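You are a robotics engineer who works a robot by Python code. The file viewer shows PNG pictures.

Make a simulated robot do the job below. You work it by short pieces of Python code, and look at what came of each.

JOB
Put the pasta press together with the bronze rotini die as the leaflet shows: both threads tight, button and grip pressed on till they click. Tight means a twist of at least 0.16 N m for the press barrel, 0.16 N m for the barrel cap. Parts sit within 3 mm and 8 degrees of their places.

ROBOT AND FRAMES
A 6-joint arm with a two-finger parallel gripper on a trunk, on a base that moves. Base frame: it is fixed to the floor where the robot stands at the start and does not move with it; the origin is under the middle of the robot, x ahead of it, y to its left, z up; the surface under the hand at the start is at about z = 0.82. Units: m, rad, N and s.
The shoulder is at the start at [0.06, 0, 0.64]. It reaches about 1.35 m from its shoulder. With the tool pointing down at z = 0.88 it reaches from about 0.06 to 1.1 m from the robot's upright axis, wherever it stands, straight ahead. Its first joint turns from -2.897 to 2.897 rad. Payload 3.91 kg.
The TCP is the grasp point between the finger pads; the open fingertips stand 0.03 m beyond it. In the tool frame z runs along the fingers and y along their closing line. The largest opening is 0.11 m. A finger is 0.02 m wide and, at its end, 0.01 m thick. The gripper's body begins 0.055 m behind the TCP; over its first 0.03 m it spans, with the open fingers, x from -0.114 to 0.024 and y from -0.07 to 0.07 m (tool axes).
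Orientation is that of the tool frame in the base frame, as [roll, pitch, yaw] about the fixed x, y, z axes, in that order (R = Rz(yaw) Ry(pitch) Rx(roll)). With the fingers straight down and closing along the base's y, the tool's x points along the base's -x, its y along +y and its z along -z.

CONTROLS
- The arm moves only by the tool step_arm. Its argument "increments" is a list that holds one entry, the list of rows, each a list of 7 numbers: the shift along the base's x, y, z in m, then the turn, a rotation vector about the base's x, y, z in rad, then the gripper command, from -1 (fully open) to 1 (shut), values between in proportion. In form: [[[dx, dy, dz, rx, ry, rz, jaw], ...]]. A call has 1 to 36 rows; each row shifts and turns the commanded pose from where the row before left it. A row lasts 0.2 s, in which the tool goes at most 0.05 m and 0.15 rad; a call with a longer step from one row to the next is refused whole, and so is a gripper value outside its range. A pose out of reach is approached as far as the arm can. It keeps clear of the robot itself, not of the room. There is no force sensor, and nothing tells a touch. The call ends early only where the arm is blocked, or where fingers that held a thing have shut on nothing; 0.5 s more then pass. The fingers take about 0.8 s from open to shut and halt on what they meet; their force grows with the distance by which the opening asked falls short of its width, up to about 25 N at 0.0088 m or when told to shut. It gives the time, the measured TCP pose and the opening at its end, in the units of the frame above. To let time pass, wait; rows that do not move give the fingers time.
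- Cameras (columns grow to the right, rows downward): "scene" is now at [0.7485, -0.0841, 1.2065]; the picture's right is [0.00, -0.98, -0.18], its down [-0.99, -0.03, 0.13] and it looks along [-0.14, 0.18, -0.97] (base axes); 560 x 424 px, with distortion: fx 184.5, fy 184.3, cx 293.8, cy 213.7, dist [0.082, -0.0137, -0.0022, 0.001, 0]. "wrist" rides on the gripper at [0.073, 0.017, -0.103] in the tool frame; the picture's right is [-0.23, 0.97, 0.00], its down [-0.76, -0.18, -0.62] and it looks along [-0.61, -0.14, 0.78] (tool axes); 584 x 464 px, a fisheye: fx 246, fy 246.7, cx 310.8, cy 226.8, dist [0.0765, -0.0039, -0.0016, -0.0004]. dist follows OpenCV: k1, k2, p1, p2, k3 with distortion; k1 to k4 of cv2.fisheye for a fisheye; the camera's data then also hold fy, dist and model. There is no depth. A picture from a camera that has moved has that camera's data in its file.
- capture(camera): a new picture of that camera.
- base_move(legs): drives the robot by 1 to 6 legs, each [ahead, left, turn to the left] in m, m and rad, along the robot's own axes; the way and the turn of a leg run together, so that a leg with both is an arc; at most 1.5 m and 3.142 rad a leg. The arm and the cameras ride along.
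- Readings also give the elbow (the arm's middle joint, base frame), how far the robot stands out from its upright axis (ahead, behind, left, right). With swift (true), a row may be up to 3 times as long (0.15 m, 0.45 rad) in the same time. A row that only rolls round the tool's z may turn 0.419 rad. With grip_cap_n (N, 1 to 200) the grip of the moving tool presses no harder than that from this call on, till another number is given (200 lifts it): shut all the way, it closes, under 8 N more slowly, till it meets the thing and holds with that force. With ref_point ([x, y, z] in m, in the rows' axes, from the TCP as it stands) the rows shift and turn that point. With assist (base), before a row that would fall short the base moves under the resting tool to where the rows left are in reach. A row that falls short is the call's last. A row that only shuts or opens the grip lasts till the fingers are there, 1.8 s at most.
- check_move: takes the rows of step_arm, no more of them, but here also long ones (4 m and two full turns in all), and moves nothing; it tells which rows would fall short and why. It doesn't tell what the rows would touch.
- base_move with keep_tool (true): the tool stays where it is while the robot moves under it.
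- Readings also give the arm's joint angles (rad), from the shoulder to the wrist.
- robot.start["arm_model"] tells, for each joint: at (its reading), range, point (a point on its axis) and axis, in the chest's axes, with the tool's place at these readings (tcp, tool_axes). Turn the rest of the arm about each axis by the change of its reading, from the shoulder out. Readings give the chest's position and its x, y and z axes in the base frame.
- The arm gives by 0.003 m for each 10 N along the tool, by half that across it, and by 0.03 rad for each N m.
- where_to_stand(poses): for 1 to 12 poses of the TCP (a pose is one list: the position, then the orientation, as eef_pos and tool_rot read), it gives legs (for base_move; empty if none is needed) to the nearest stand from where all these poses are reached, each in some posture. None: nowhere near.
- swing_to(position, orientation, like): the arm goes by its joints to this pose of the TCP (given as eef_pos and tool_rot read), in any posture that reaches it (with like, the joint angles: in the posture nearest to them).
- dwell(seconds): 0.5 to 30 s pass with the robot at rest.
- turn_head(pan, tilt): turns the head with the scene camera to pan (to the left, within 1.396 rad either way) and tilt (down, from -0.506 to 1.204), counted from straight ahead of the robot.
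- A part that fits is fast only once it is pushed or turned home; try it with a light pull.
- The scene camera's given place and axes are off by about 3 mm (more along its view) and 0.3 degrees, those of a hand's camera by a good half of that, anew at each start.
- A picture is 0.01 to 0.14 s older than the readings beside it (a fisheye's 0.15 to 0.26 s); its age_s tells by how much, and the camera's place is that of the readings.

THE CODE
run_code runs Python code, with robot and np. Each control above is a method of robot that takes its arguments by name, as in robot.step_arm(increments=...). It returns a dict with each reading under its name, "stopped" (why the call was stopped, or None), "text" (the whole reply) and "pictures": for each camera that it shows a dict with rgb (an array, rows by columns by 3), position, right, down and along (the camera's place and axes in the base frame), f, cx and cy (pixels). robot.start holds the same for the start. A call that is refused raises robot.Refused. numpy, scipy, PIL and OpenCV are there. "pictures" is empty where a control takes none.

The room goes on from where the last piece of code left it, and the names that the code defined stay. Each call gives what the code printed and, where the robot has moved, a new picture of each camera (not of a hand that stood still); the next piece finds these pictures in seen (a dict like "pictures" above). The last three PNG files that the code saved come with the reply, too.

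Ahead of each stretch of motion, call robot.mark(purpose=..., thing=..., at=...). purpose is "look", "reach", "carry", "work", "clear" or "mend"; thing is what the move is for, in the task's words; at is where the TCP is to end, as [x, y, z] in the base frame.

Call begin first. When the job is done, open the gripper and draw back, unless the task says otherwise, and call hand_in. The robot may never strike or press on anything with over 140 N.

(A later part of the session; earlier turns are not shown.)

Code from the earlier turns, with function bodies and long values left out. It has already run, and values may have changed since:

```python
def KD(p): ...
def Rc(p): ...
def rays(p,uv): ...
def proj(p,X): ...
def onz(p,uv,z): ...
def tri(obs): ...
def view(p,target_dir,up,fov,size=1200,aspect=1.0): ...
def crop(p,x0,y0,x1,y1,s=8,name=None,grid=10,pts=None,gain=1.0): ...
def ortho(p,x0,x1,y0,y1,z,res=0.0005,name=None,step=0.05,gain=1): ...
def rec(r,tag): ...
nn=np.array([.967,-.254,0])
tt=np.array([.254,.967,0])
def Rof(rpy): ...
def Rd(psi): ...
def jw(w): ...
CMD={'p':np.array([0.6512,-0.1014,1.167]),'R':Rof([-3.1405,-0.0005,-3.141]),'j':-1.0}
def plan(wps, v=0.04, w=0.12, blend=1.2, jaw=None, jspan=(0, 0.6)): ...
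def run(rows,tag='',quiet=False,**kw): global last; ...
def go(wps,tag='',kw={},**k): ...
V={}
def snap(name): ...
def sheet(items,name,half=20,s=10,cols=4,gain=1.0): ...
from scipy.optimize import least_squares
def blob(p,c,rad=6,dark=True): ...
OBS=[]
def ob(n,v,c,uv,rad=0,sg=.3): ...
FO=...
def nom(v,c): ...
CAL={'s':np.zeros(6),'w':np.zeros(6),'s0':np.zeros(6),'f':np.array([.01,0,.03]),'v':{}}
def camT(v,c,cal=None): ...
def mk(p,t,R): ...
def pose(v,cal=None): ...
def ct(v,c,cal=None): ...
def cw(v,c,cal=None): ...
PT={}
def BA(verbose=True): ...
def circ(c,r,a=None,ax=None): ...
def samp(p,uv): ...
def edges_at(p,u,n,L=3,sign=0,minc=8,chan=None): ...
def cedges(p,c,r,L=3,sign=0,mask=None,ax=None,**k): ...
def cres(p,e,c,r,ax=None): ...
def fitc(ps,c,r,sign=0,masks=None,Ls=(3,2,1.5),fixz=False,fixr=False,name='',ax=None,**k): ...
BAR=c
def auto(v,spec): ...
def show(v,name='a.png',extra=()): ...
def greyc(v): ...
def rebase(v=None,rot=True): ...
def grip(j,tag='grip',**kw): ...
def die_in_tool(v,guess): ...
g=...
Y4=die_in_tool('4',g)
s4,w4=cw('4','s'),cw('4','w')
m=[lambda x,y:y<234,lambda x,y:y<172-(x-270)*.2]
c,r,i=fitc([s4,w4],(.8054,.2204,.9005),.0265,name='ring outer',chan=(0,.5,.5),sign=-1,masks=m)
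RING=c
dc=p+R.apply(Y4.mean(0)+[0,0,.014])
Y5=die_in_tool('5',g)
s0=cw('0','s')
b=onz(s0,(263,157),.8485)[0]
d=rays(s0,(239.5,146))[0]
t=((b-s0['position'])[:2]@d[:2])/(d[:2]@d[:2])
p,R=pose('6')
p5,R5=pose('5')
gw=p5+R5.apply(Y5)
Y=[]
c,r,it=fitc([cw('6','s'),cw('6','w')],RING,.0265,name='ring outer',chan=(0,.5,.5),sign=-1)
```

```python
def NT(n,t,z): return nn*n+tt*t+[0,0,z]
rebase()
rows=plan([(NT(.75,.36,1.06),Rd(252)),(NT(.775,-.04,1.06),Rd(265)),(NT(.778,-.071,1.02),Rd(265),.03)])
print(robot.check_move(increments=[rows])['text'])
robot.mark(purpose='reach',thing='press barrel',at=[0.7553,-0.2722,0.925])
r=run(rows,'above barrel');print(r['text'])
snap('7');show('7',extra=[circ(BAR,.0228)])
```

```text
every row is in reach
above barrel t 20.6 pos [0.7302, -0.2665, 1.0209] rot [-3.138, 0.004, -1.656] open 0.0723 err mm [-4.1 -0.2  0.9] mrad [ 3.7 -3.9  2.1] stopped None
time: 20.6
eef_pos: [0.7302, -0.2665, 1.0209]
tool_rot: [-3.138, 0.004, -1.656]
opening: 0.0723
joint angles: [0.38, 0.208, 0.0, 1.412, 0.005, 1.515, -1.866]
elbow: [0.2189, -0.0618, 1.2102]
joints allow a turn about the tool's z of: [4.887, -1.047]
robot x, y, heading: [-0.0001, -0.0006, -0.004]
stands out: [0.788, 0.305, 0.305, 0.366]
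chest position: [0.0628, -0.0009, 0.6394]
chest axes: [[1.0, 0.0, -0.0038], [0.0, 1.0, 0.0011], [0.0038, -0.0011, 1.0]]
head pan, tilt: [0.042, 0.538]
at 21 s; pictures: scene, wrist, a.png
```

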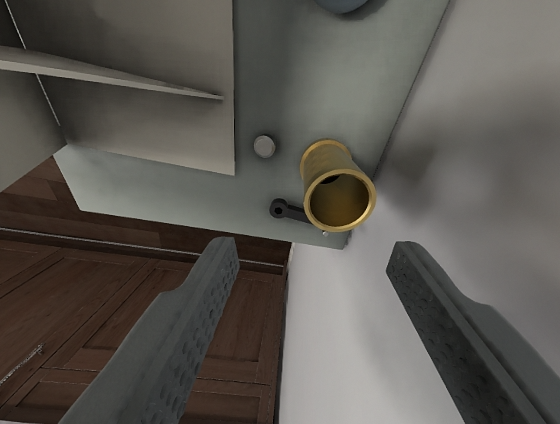

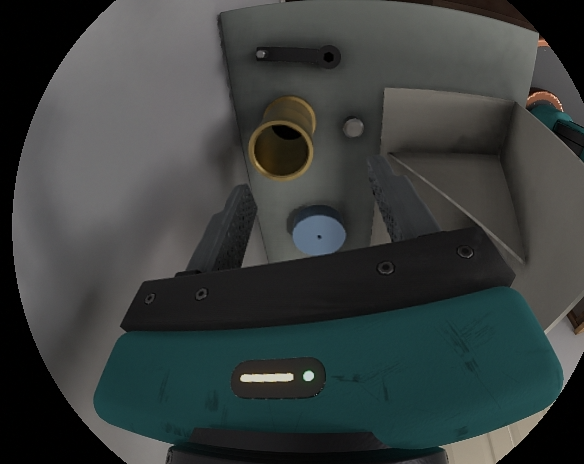

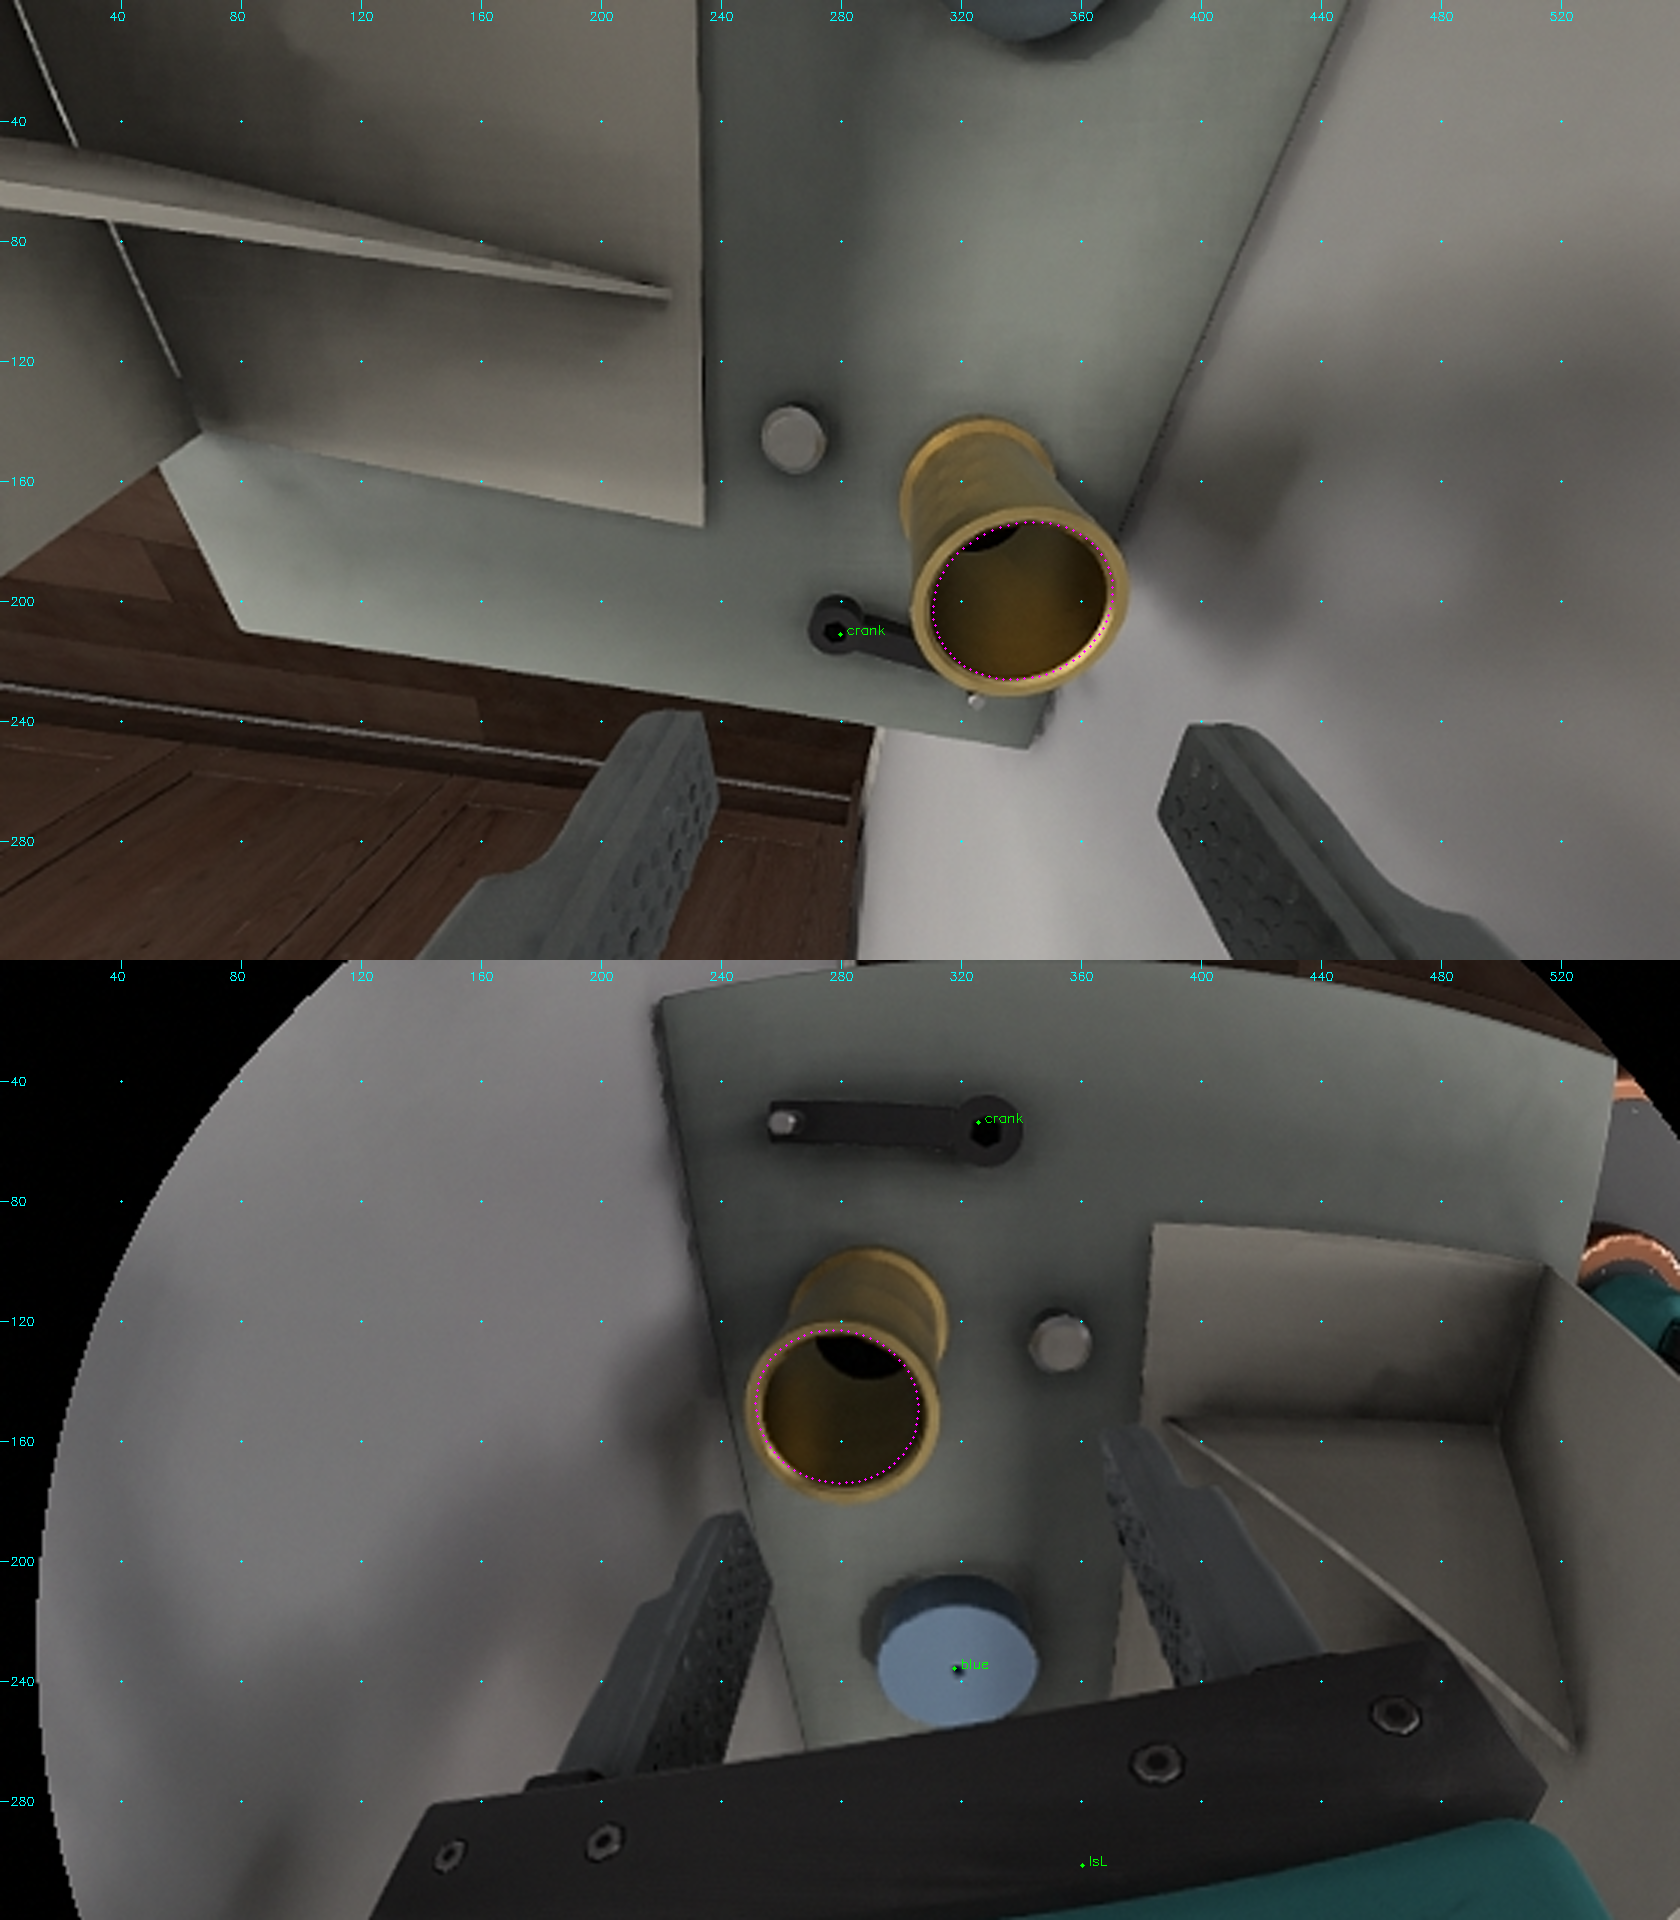

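```python
import inspect
PRI=np.array([.001]*3+[.002]*3)
def BA(verbose=True):
    names=sorted({o[0] for o in OBS if sum(q[0]==o[0] for q in OBS)>1});vs=sorted({o[1] for o in OBS})
    X0=[tri([(cw(o[1],o[2]),o[3]) for o in OBS if o[0]==n])[0] for n in names]
    x0=np.r_[CAL['s'],CAL['w'],CAL['s0'],CAL['f'],np.concatenate([CAL['v'].get(v,np.zeros(6)) for v in vs]),np.ravel(X0)]
    G={};GF={}
    for o in OBS:
        if o[0] in names:G.setdefault((o[1],o[2]),[]).append(o)
    for o in FO: GF.setdefault((o[0],o[1]),[]).append(o)
    def un(x):
        cal={'s':x[:6],'w':x[6:12],'s0':x[12:18],'f':x[18:21],'v':{v:x[21+6*i:27+6*i] for i,v in enumerate(vs)}}
        return cal,dict(zip(names,x[21+6*len(vs):].reshape(-1,3)))
    def f(x,show=False):
        cal,pt=un(x);r=[cal['s']/[.003,.003,.005,.005,.005,.005],cal['w']/[.002,.002,.003,.003,.003,.003],cal['s0']/([.0004]*3+[.002]*3),(cal['f']-[.01,0,.03])/[.002,.0005,.001]]
        for v in vs:r.append(cal['v'][v]/PRI)
        r.append((cal['v']['0']-cal['v']['0b'])/([.0004]*3+[.0015]*3))
        for (v,c),os in G.items():
            e=proj(cw(v,c,cal),[pt[o[0]] for o in os])-np.array([o[3] for o in os]);r.append((e/np.array([[o[4]] for o in os])).ravel())
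            if show:print(v,c,'rms %.2f'%np.sqrt((e**2).mean()),[(o[0],np.round(q,1)) for o,q in zip(os,e) if np.abs(q).max()>.7],end='; ')
        for (v,c),os in GF.items():
            a,d,z=cal['f'];e=proj(ct(v,c,cal),[(o[2]*a,o[3]*(V[v]['open']/2+d),z) for o in os])-np.array([o[4] for o in os]);r.append(e.ravel()/.5)
        return np.concatenate(r)
    so=least_squares(f,x0,x_scale=.001,loss='soft_l1',f_scale=2,max_nfev=10);cal,pt=un(so.x);CAL.update(cal);PT.update(pt)
    if verbose:
        f(so.x,True);sd=np.sqrt(np.diag(np.linalg.inv(so.jac.T@so.jac)))
        print('\ns',cal['s']*1e3,'+-',sd[:6]*1e3);print('w',cal['w']*1e3,'+-',sd[6:12]*1e3);print('f',cal['f']*1e3)
        for v in vs:print(v,np.round(cal['v'][v]*1e3,2))
        print(pt)
for a in [('crank','7','s',(278,210),6),('crank','7','w',(328,57),8),('blue','7','w',(319,236.5),5),('lsR','7','s',(234.3,175),0,.5),('lsR','7','w',(384,87.3),0,.5),('lsR','0b','s',(396.5,146.5),0,.6),('pin','7','w',(260.3,53.7),0,.4),('pin','7','s',(324.8,233.3),0,.4)]: ob(*a)
auto('6',[('cap','s',11),('cap','w',11)]);auto('5',[('cap','s',15),('cap','w',14)])
for i,q in enumerate(Y):
    for c in 'sw':
        ob('z%d'%i,'6',c,proj(cw('6',c),q)[0],9);ob('z%d'%i,'5',c,proj(ct('5',c),Y5[i])[0],15 if c=='s' else 11)
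BA()
s7,w7=cw('7','s'),cw('7','w');it=[]
c,r,i=fitc([s7,w7],BAR,.0228,name='barrel inner',sign=1);it+=i;BAR=c
c,r,i=fitc([s7,w7],BAR,.0265,name='barrel outer',sign=-1,chan=(1,0,-1),minc=3);it+=i;BARo=c
c0=tri([(s7,(264,146)),(w7,(353,127.5))])[0];print('button',c0)
c,r,i=fitc([s7,w7],c0,.012,name='button',sign=-1,minc=4);it+=i;BUT=c
for p_ in (s7,w7): it.append((p_,proj(p_,(BAR[0],BAR[1],.84))[0],proj(p_,np.r_[circ((BAR[0],BAR[1],.8203),.031),circ((BAR[0],BAR[1],.838),.031)])))
sheet(it,'a.png',40,6,gain=1.5)
sheet([(w7,(328,57)),(s7,(278,210))],'b.png',16,25,2,gain=4)
for uv in [(449,5),(410,90),(375,170),(342,249)]: print(onz(s7,uv,.8203)[0]@nn)
print(BAR@nn,BAR@tt,pose('7')[0])
```

```text
cap s [147.1 202.1] [-0.94 -0.53]
cap w [472.3  64.3] [1.03 1.41]
cap s [113.1 257.6] [-1.64  0.69]
cap w [506.5  45.2] [0.64 1.17]
0 s rms 0.18 []; 0 w rms 0.29 [('grey', array([0.4, 0.8]))]; 1 s rms 0.13 []; 0b s rms 0.28 []; 1 w rms 0.13 []; 2 s rms 0.13 []; 2 w rms 0.15 []; 4 s rms 0.37 []; 4 w rms 0.49 []; 7 s rms 0.18 []; 7 w rms 0.16 []; 6 s rms 0.09 []; 6 w rms 0.19 []; 5 s rms 0.07 []; 5 w rms 0.18 []; 
s [-2.7164 -2.6042  0.3761  0.5015  7.521   4.2049] +- [0.2168 0.5175 0.8282 1.932  1.6889 1.2375]
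w [3.2417 2.4495 1.746  0.1623 0.054  4.3563] +- [0.2643 0.6568 0.85   1.8734 1.4021 1.5506]
f [ 9.4939  0.6893 29.2938]
0 [ 0.12  0.21  0.19 -0.23 -0.65  0.16]
0b [-0.02  0.3   0.34  0.43 -0.08 -0.85]
1 [ 0.37 -0.27 -0.26  0.96 -0.54  0.84]
2 [ 0.23  0.57 -0.29 -0.01  0.55  0.85]
4 [-0.39  0.38  1.46  0.1   1.07 -1.62]
5 [ 0.03  0.02 -0.73 -0.11  1.26  1.14]
6 [-1.   -0.68 -0.26 -0.43 -1.43 -0.5 ]
7 [ 0.59 -0.56 -0.21 -0.23 -0.56 -0.88]
{'blue': array([ 0.7708, -0.1043,  0.8485]), 'cap': array([0.6238, 0.2613, 0.847 ]), 'crank': array([ 0.6902, -0.3275,  0.8372]), 'cream': array([0.8184, 0.4764, 0.8563]), 'cuc': array([0.8921, 0.5321, 0.8432]), 'green': array([0.7616, 0.549 , 0.8564]), 'grey': array([0.8967, 0.3297, 0.8345]), 'lsL': array([0.7445, 0.1271, 0.8225]), 'lsR': array([ 0.6374, -0.277 ,  0.8249]), 'orange': array([0.883 , 0.4664, 0.8572]), 'pin': array([ 0.7521, -0.3527,  0.8617]), 'tom': array([0.7526, 0.485 , 0.8515]), 'y1': array([0.8167, 0.3543, 0.8345]), 'y2': array([0.8204, 0.3401, 0.8345]), 'y3': array([0.806 , 0.3364, 0.8345]), 'y4': array([0.8023, 0.3504, 0.8344]), 'z0': array([0.8084, 0.2311, 0.9112]), 'z1': array([0.8159, 0.2183, 0.9112]), 'z2': array([0.8031, 0.2109, 0.9112]), 'z3': array([0.7958, 0.2237, 0.9112])}
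barrel inner c [ 0.7542 -0.2718  0.9301] r 0.0227 med px 0.26 [72, 72]
barrel outer c [ 0.7544 -0.2719  0.9323] r 0.0269 med px 0.10 [72, 72]
button [ 0.6852 -0.2426  0.8367]
button c [ 0.6854 -0.2429  0.8389] r 0.0118 med px 0.18 [72, 72]
0.8674001233462573
0.8658598535530249
0.8653529030189735
0.8646224159736114
0.7983600120693336 -0.07125866925889368 [ 0.7308 -0.2671  1.0207]
at 21 s; pictures: a.png, b.png
```

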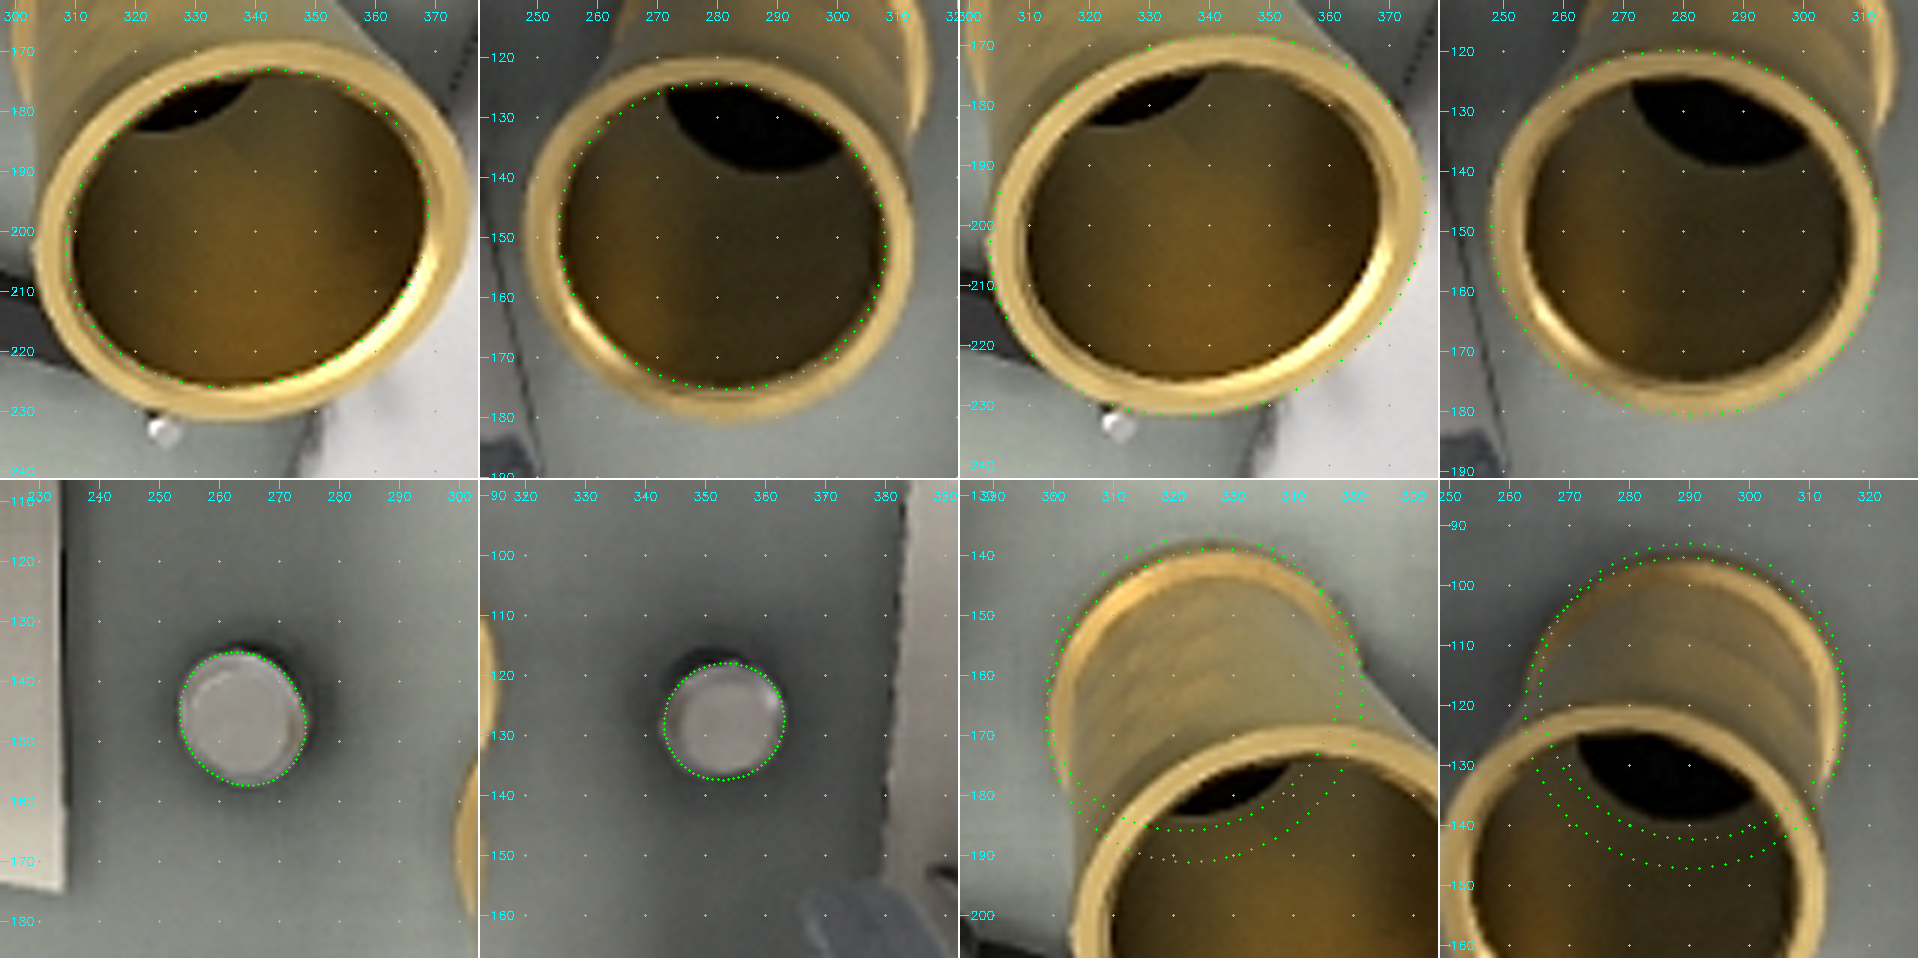

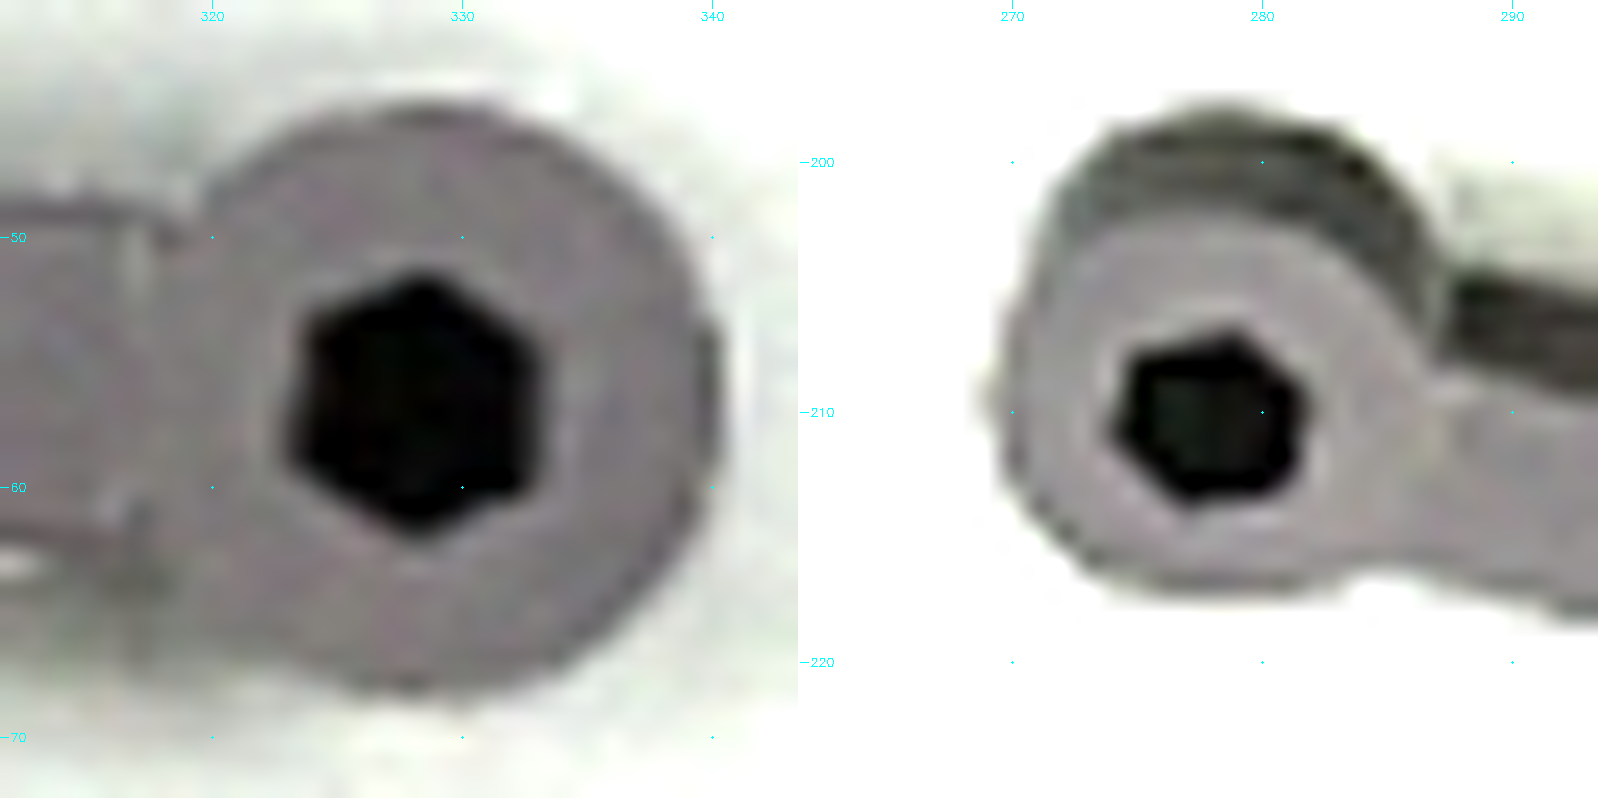

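```python
rebase('7')
go([((0.7535,-0.2718,0.985),Rd(255.3),.025),((0.7535,-0.2718,0.943),Rd(255.3),.015)],'round barrel',blend=.9)
snap('8')
c,r,it=fitc([cw('8','s'),cw('8','w')],BARo,.0265,name='barrel outer',sign=-1,chan=(1,0,-1),minc=3,Ls=(5,3,2))
c2,r,i=fitc([cw('8','s'),cw('8','w')],c-[0,0,.001],.023,name='barrel inner',sign=1,Ls=(5,3,2));it+=i
print(c-pose('8')[0]);sheet(it,'a.png',100,4,2)
```

```text
round barrel t 22.6 pos [0.7541, -0.2697, 0.9444] rot [3.138, -0.002, -1.829] open 0.0723 err mm [0.6 2.1 1.4] mrad [-1.   4.  -1.6] stopped None
barrel outer c [ 0.7543 -0.271   0.9304] r 0.0270 med px 0.21 [71, 57]
barrel inner c [ 0.7543 -0.2709  0.9288] r 0.0225 med px 0.29 [72, 67]
[ 0.0002 -0.0013 -0.014 ]
at 23 s; pictures: scene, wrist, a.png
```

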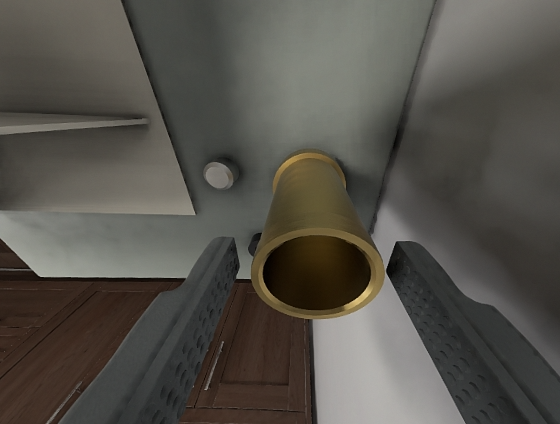

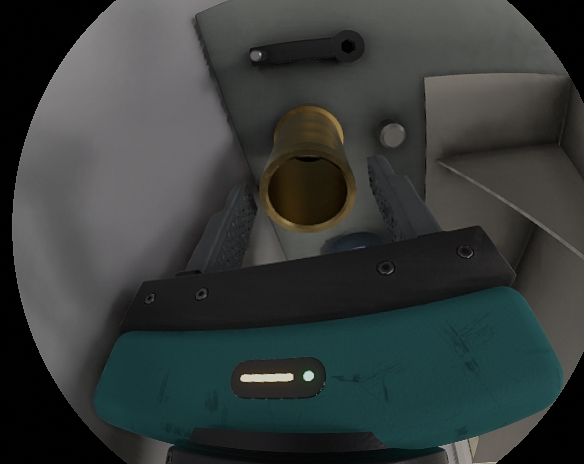

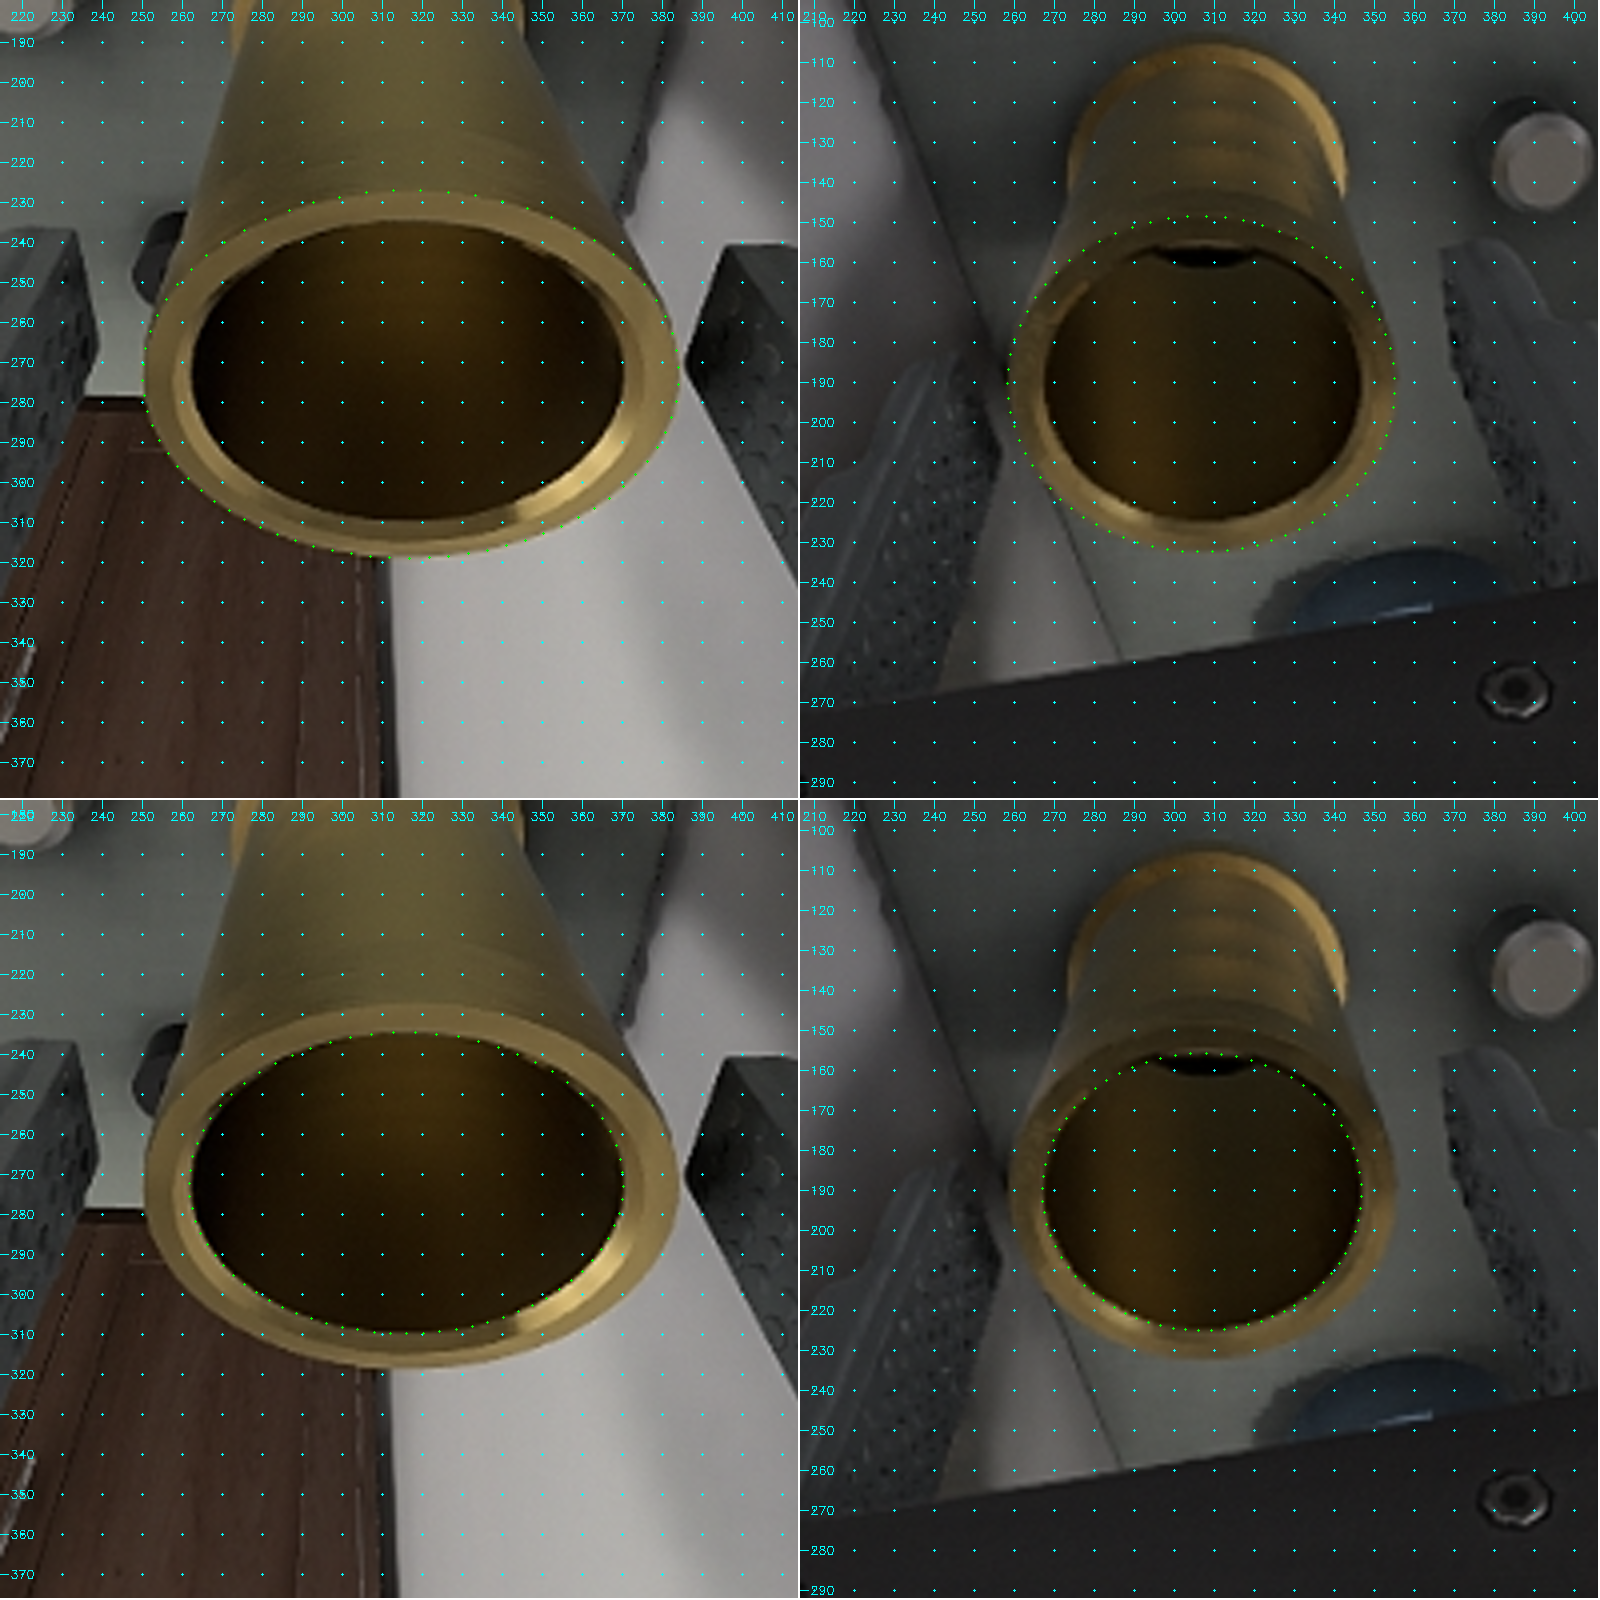

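```python
rebase('8',rot=False);p=CMD['p']
go([(p+[.0002,-.0013,-.012],None,.008)],'at barrel',blend=.6)
grip(1)
snap('9')
def rim(v,g,name='rim'):
    ps=[ct(v,'s'),ct(v,'w')]
    c,r,it=fitc(ps,g,.0225,name=name+' inner',sign=1,Ls=(6,3,2),minc=4)
    return c,it
p,R=pose('9');RIM9,it=rim('9',R.inv().apply(c2-p))
# collar in tool frame
ps=[ct('9','s'),ct('9','w')]
cc,rr,i=fitc(ps,RIM9+[0,0,.092],.030,name='collar',sign=-1,chan=(1,0,-1),minc=2,masks=[lambda x,y:y<190,lambda x,y:y<135]);it+=i
COL9=cc
sheet(it,'a.png',100,4,2)
```

```text
at barrel t 23.7 pos [0.7546, -0.2736, 0.9313] rot [3.14, -0.002, -1.829] open 0.0723 err mm [ 0.3 -2.6 -1.1] mrad [-1.5  2.  -1.6] stopped None
grip t 24.7 pos [0.7551, -0.2734, 0.9309] rot [3.138, 0.001, -1.827] open 0.0539 err mm [ 0.8 -2.4 -1.5] mrad [1.9 3.2 0.4] stopped None
rim inner c [0.0004 0.     0.0026] r 0.0224 med px 0.24 [72, 70]
collar c [ 0.     -0.0002  0.0945] r 0.0309 med px 0.09 [33, 28]
at 25 s; pictures: scene, wrist, a.png
```

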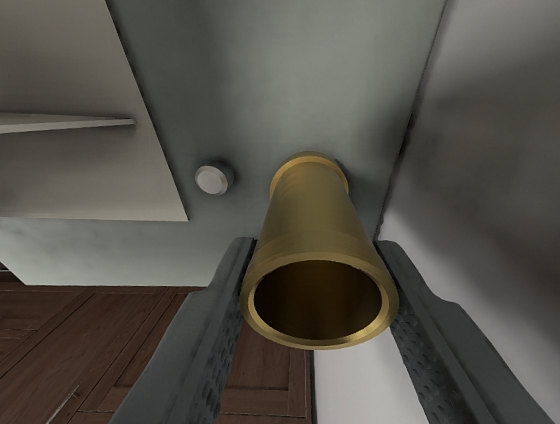

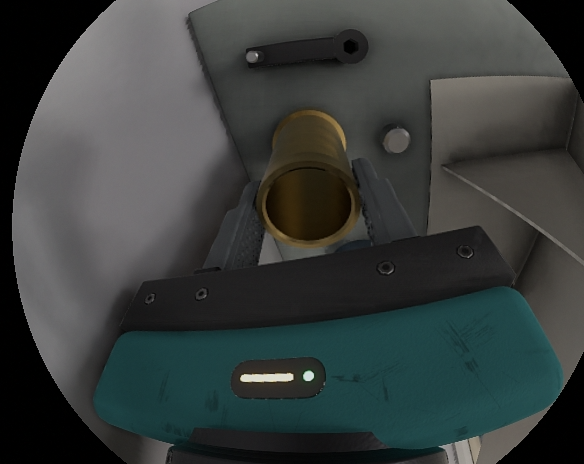

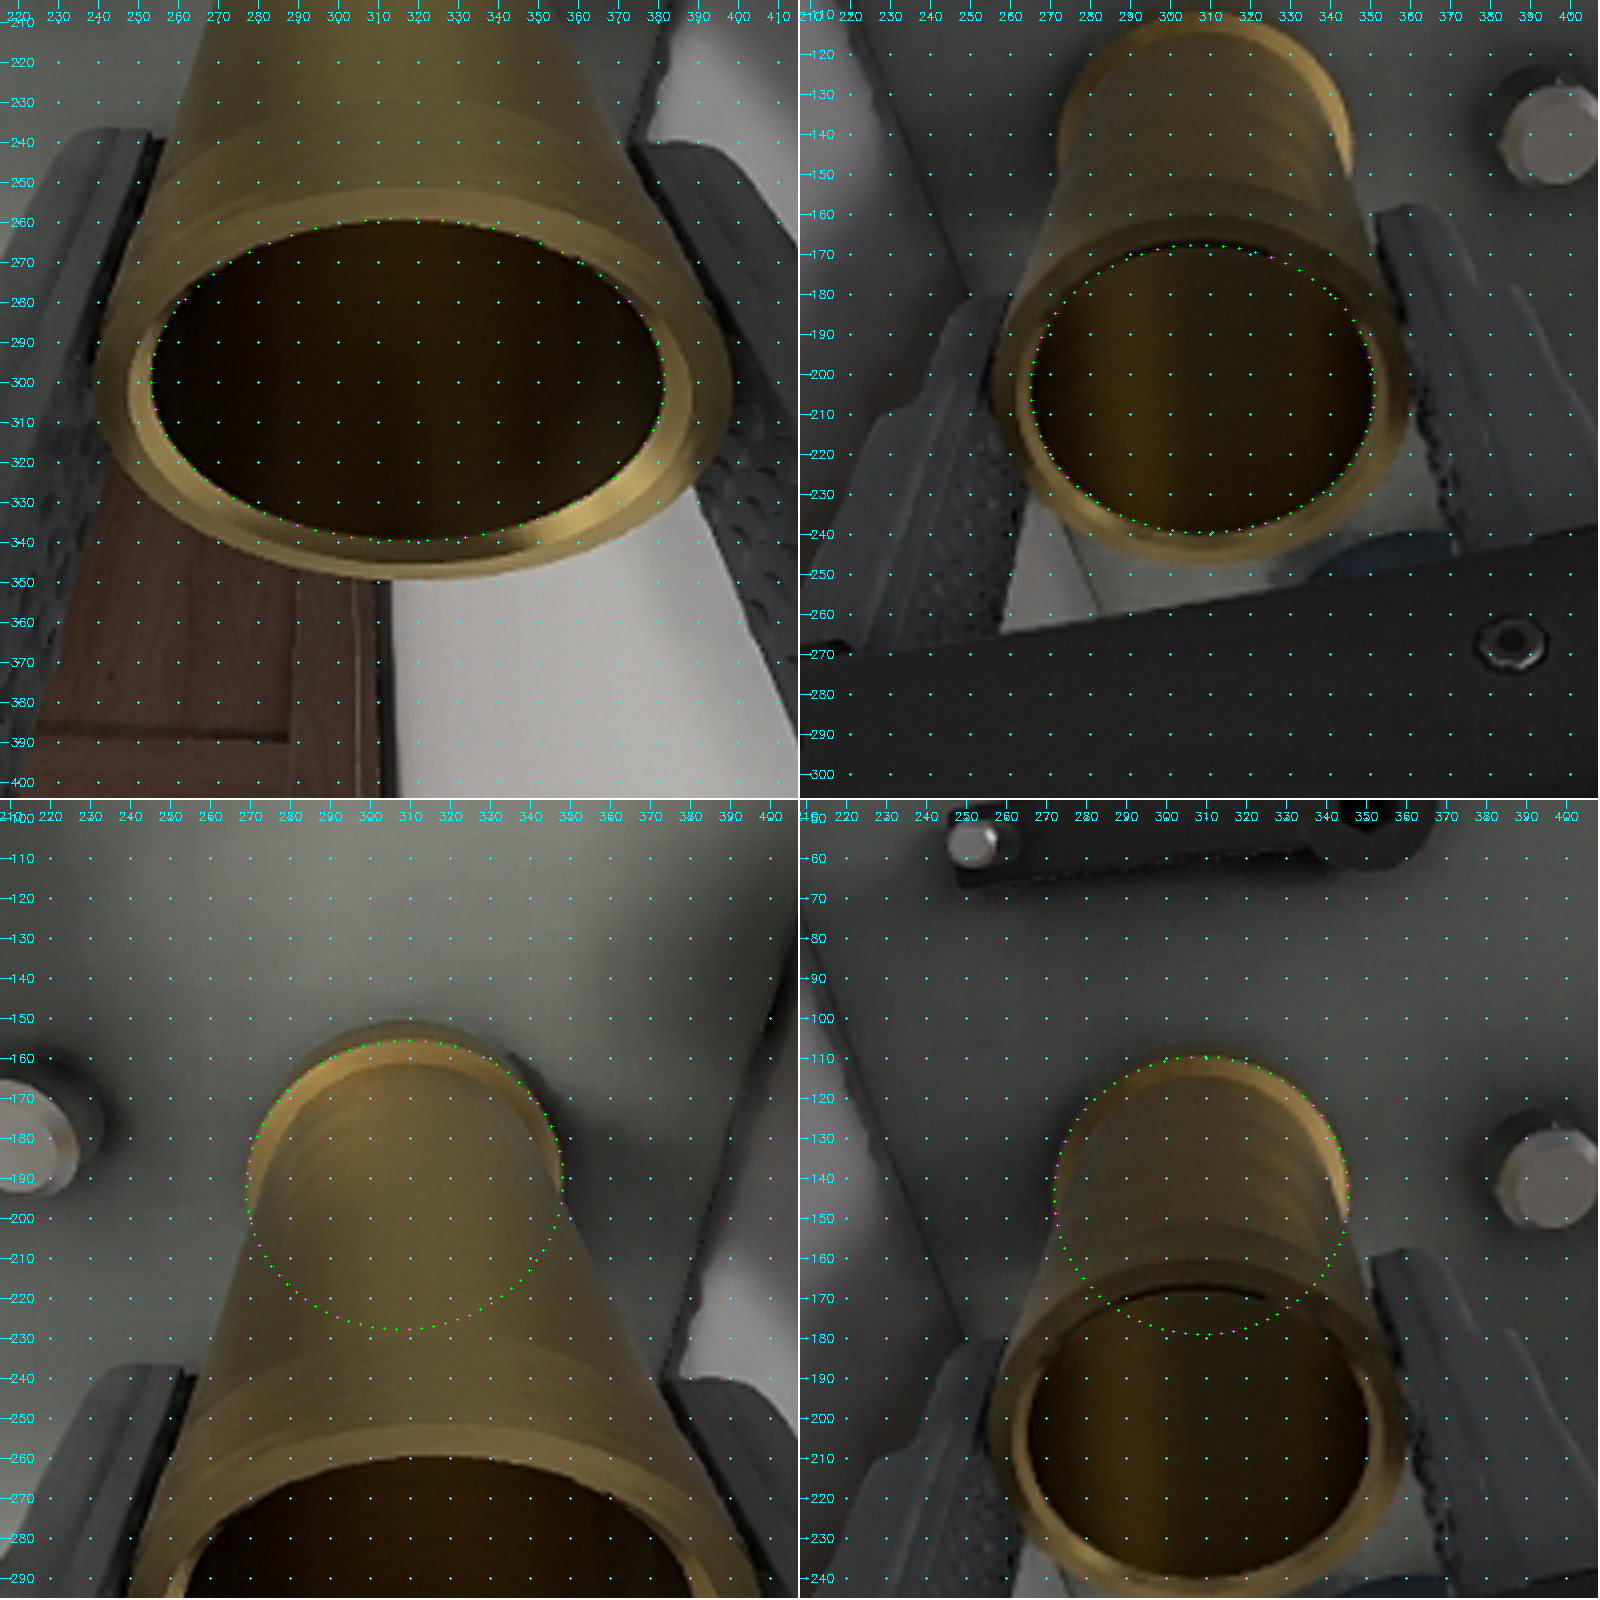

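```python
def sqpts(x,h,n=25):
    cx,cy,z,a=x;e1=np.array([np.cos(a),np.sin(a),0]);e2=np.array([-np.sin(a),np.cos(a),0]);s_=np.linspace(-.9,.9,n)[:,None];c=np.array([cx,cy,z])
    Pn=np.r_[c+e1*h[0]+e2*h[1]*s_,c-e1*h[0]+e2*h[1]*s_,c+e2*h[1]+e1*h[0]*s_,c-e2*h[1]+e1*h[0]*s_]
    N=np.repeat([e1,-e1,e2,-e2],n,0);return Pn,N
SH=[.0745,.0745]
def fitstand(v,x0,free=False,name=None):
    ps=[cw(v,'s'),cw(v,'w')];x=np.r_[x0,SH]
    for L in (7,4,2):
        D=[]
        for p in ps:
            Pn,N=sqpts(x[:4],x[4:]);u=proj(p,Pn);tg=proj(p,Pn+np.cross([0,0,1],N)*1e-4)-u;n=np.c_[tg[:,1],-tg[:,0]];n/=np.linalg.norm(n,axis=1)[:,None]
            n*=np.sign(((proj(p,Pn+N*1e-4)-u)*n).sum(1))[:,None]
            e,ok=edges_at(p,u,n,L,1,1.5,chan=(-.2,.7,.3))
            a=samp(p,e-3*n);b=samp(p,e+3*n);ok&=(a[:,0]>1.5*a[:,1])&(b[:,0]<1.15*b[:,1])&(b[:,2]<b[:,1]*1.0)
            D.append((p,e,n,ok))
        def f(x):
            Pn,N=sqpts(x[:4],x[4:]);return np.concatenate([((proj(p,Pn)-e)*n).sum(1)[ok] for p,e,n,ok in D]+[(x[4:]-SH)*(0 if free else 1e6)])
        so=least_squares(f,x,x_scale=.001,loss='cauchy',f_scale=.15*L);x=so.x
    print('stand',v,x[:3],'yaw %.2f'%np.degrees(x[3]),x[4:],'med %.2f'%np.median(np.abs(so.fun)),[d[3].reshape(4,-1).sum(1) for d in D])
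    if name:sheet([(p,proj(p,x[:3])[0],proj(p,sqpts(x[:4],x[4:])[0])[ok]) for p,e,n,ok in D],name,130,3,2)
    return x
xs=[fitstand(v,(.8058,.221,.831,np.radians(-14.7)),True) for v in '456']
SH=list(np.mean(xs,0)[4:]);xs=[fitstand(v,xs[0][:4]) for v in '456'];ST=np.mean(xs,0)[:4]
AX=np.mean([PT['z%d'%i] for i in range(4)],0);print(AX,ST)
rebase()
rows=plan([(NT(.795,-.072,.97),Rd(255.3),.03),(NT(.745,-.06,1.105),Rd(262)),(NT(.725,.417,1.11),Rd(360)),((.8057,.221,1.036),Rd(360),.025)],w=.125)
print(len(rows),robot.check_move(increments=[rows])['text'])
```

```text
stand 4 [0.8058 0.2207 0.8372] yaw -15.11 [0.0736 0.0745] med 0.14 [array([25, 19, 25,  5]), array([18, 25, 10, 25])]
stand 5 [0.8053 0.2215 0.8364] yaw -14.94 [0.0738 0.0739] med 0.15 [array([25, 18, 25,  2]), array([17, 25, 13, 25])]
stand 6 [0.805  0.2215 0.8356] yaw -14.91 [0.0739 0.0739] med 0.18 [array([25, 24, 25, 18]), array([25, 25, 13, 25])]
stand 4 [0.8059 0.2211 0.8369] yaw -15.07 [0.0738 0.0741] med 0.19 [array([25, 19, 25,  5]), array([17, 25, 10, 25])]
stand 5 [0.8053 0.2214 0.8364] yaw -14.94 [0.0738 0.0741] med 0.22 [array([25, 18, 25,  2]), array([17, 25, 13, 25])]
stand 6 [0.805  0.2214 0.8358] yaw -14.92 [0.0738 0.0741] med 0.17 [array([25, 24, 25, 18]), array([25, 25, 13, 25])]
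[0.8058 0.221  0.9112] [ 0.8054  0.2213  0.8364 -0.2614]
24 every row is in reach
at 25 s; pictures: scene, wrist
```

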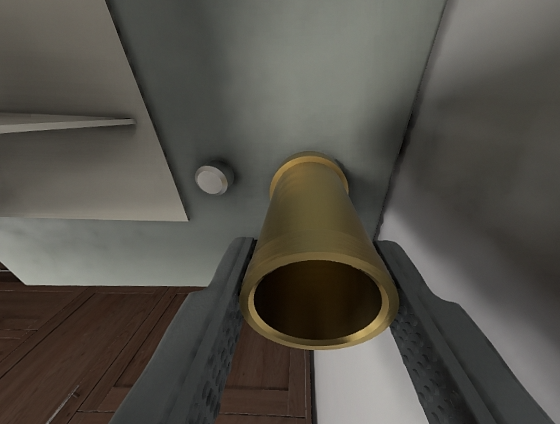

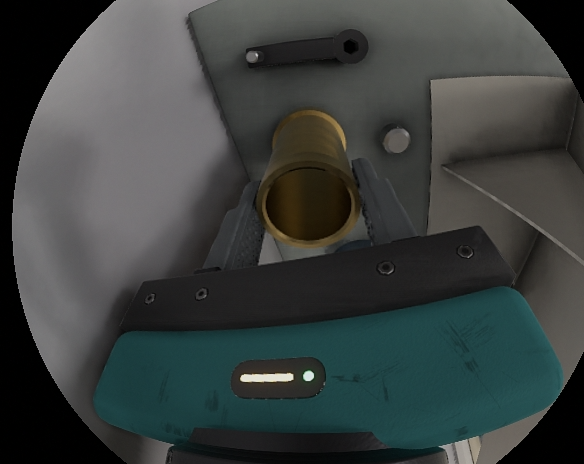

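```python
robot.mark(purpose='carry',thing='press barrel',at=[0.8057,0.221,1.005])
r=run(rows,'barrel over stand');print(r['text'])
snap('10')
RIM,it=rim('10',RIM9)
def collar(v):
    return fitc([ct(v,'s'),ct(v,'w')],COL9,.0309,name='collar',sign=-1,minc=2,masks=[lambda x,y:y<190,lambda x,y:y<135],Ls=(2.5,2,1.5))
COL,_,i=collar('10');it+=i
x=fitstand('10',ST,name='b.png')
p,R=pose('10');print('collar world',p+R.apply(COL))
sheet(it,'a.png',100,4,2)
```

```text
barrel over stand t 30.7 pos [0.8046, 0.2214, 1.0377] rot [-3.137, 0.001, -0.003] open 0.0539 err mm [-1.1  0.4  1.7] mrad [ 4.6  1.  -3. ] stopped None
time: 30.7
eef_pos: [0.8046, 0.2214, 1.0377]
tool_rot: [-3.137, 0.001, -0.003]
opening: 0.0539
joint angles: [-0.288, 0.311, 0.0, 1.241, 0.003, 1.587, -2.85]
elbow: [0.2764, 0.0659, 1.1896]
joints allow a turn about the tool's z of: [5.76, 0.0]
robot x, y, heading: [-0.0001, -0.0006, -0.004]
stands out: [0.906, 0.305, 0.305, 0.305]
chest position: [0.063, 0.0004, 0.6391]
chest axes: [[1.0, 0.0, -0.0048], [0.0, 1.0, -0.0011], [0.0048, 0.0011, 1.0]]
head pan, tilt: [0.042, 0.538]
rim inner c [0.0003 0.001  0.0025] r 0.0223 med px 0.49 [69, 70]
collar c [-0.      0.0009  0.0944] r 0.0307 med px 0.19 [33, 24]
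stand 10 [0.8042 0.2207 0.8363] yaw -15.01 [0.0738 0.0741] med 0.19 [array([ 6, 25, 11, 25]), array([25,  2, 25, 22])]
collar world [0.8045 0.221  0.9433]
at 31 s; pictures: scene, wrist, b.png, a.png
```

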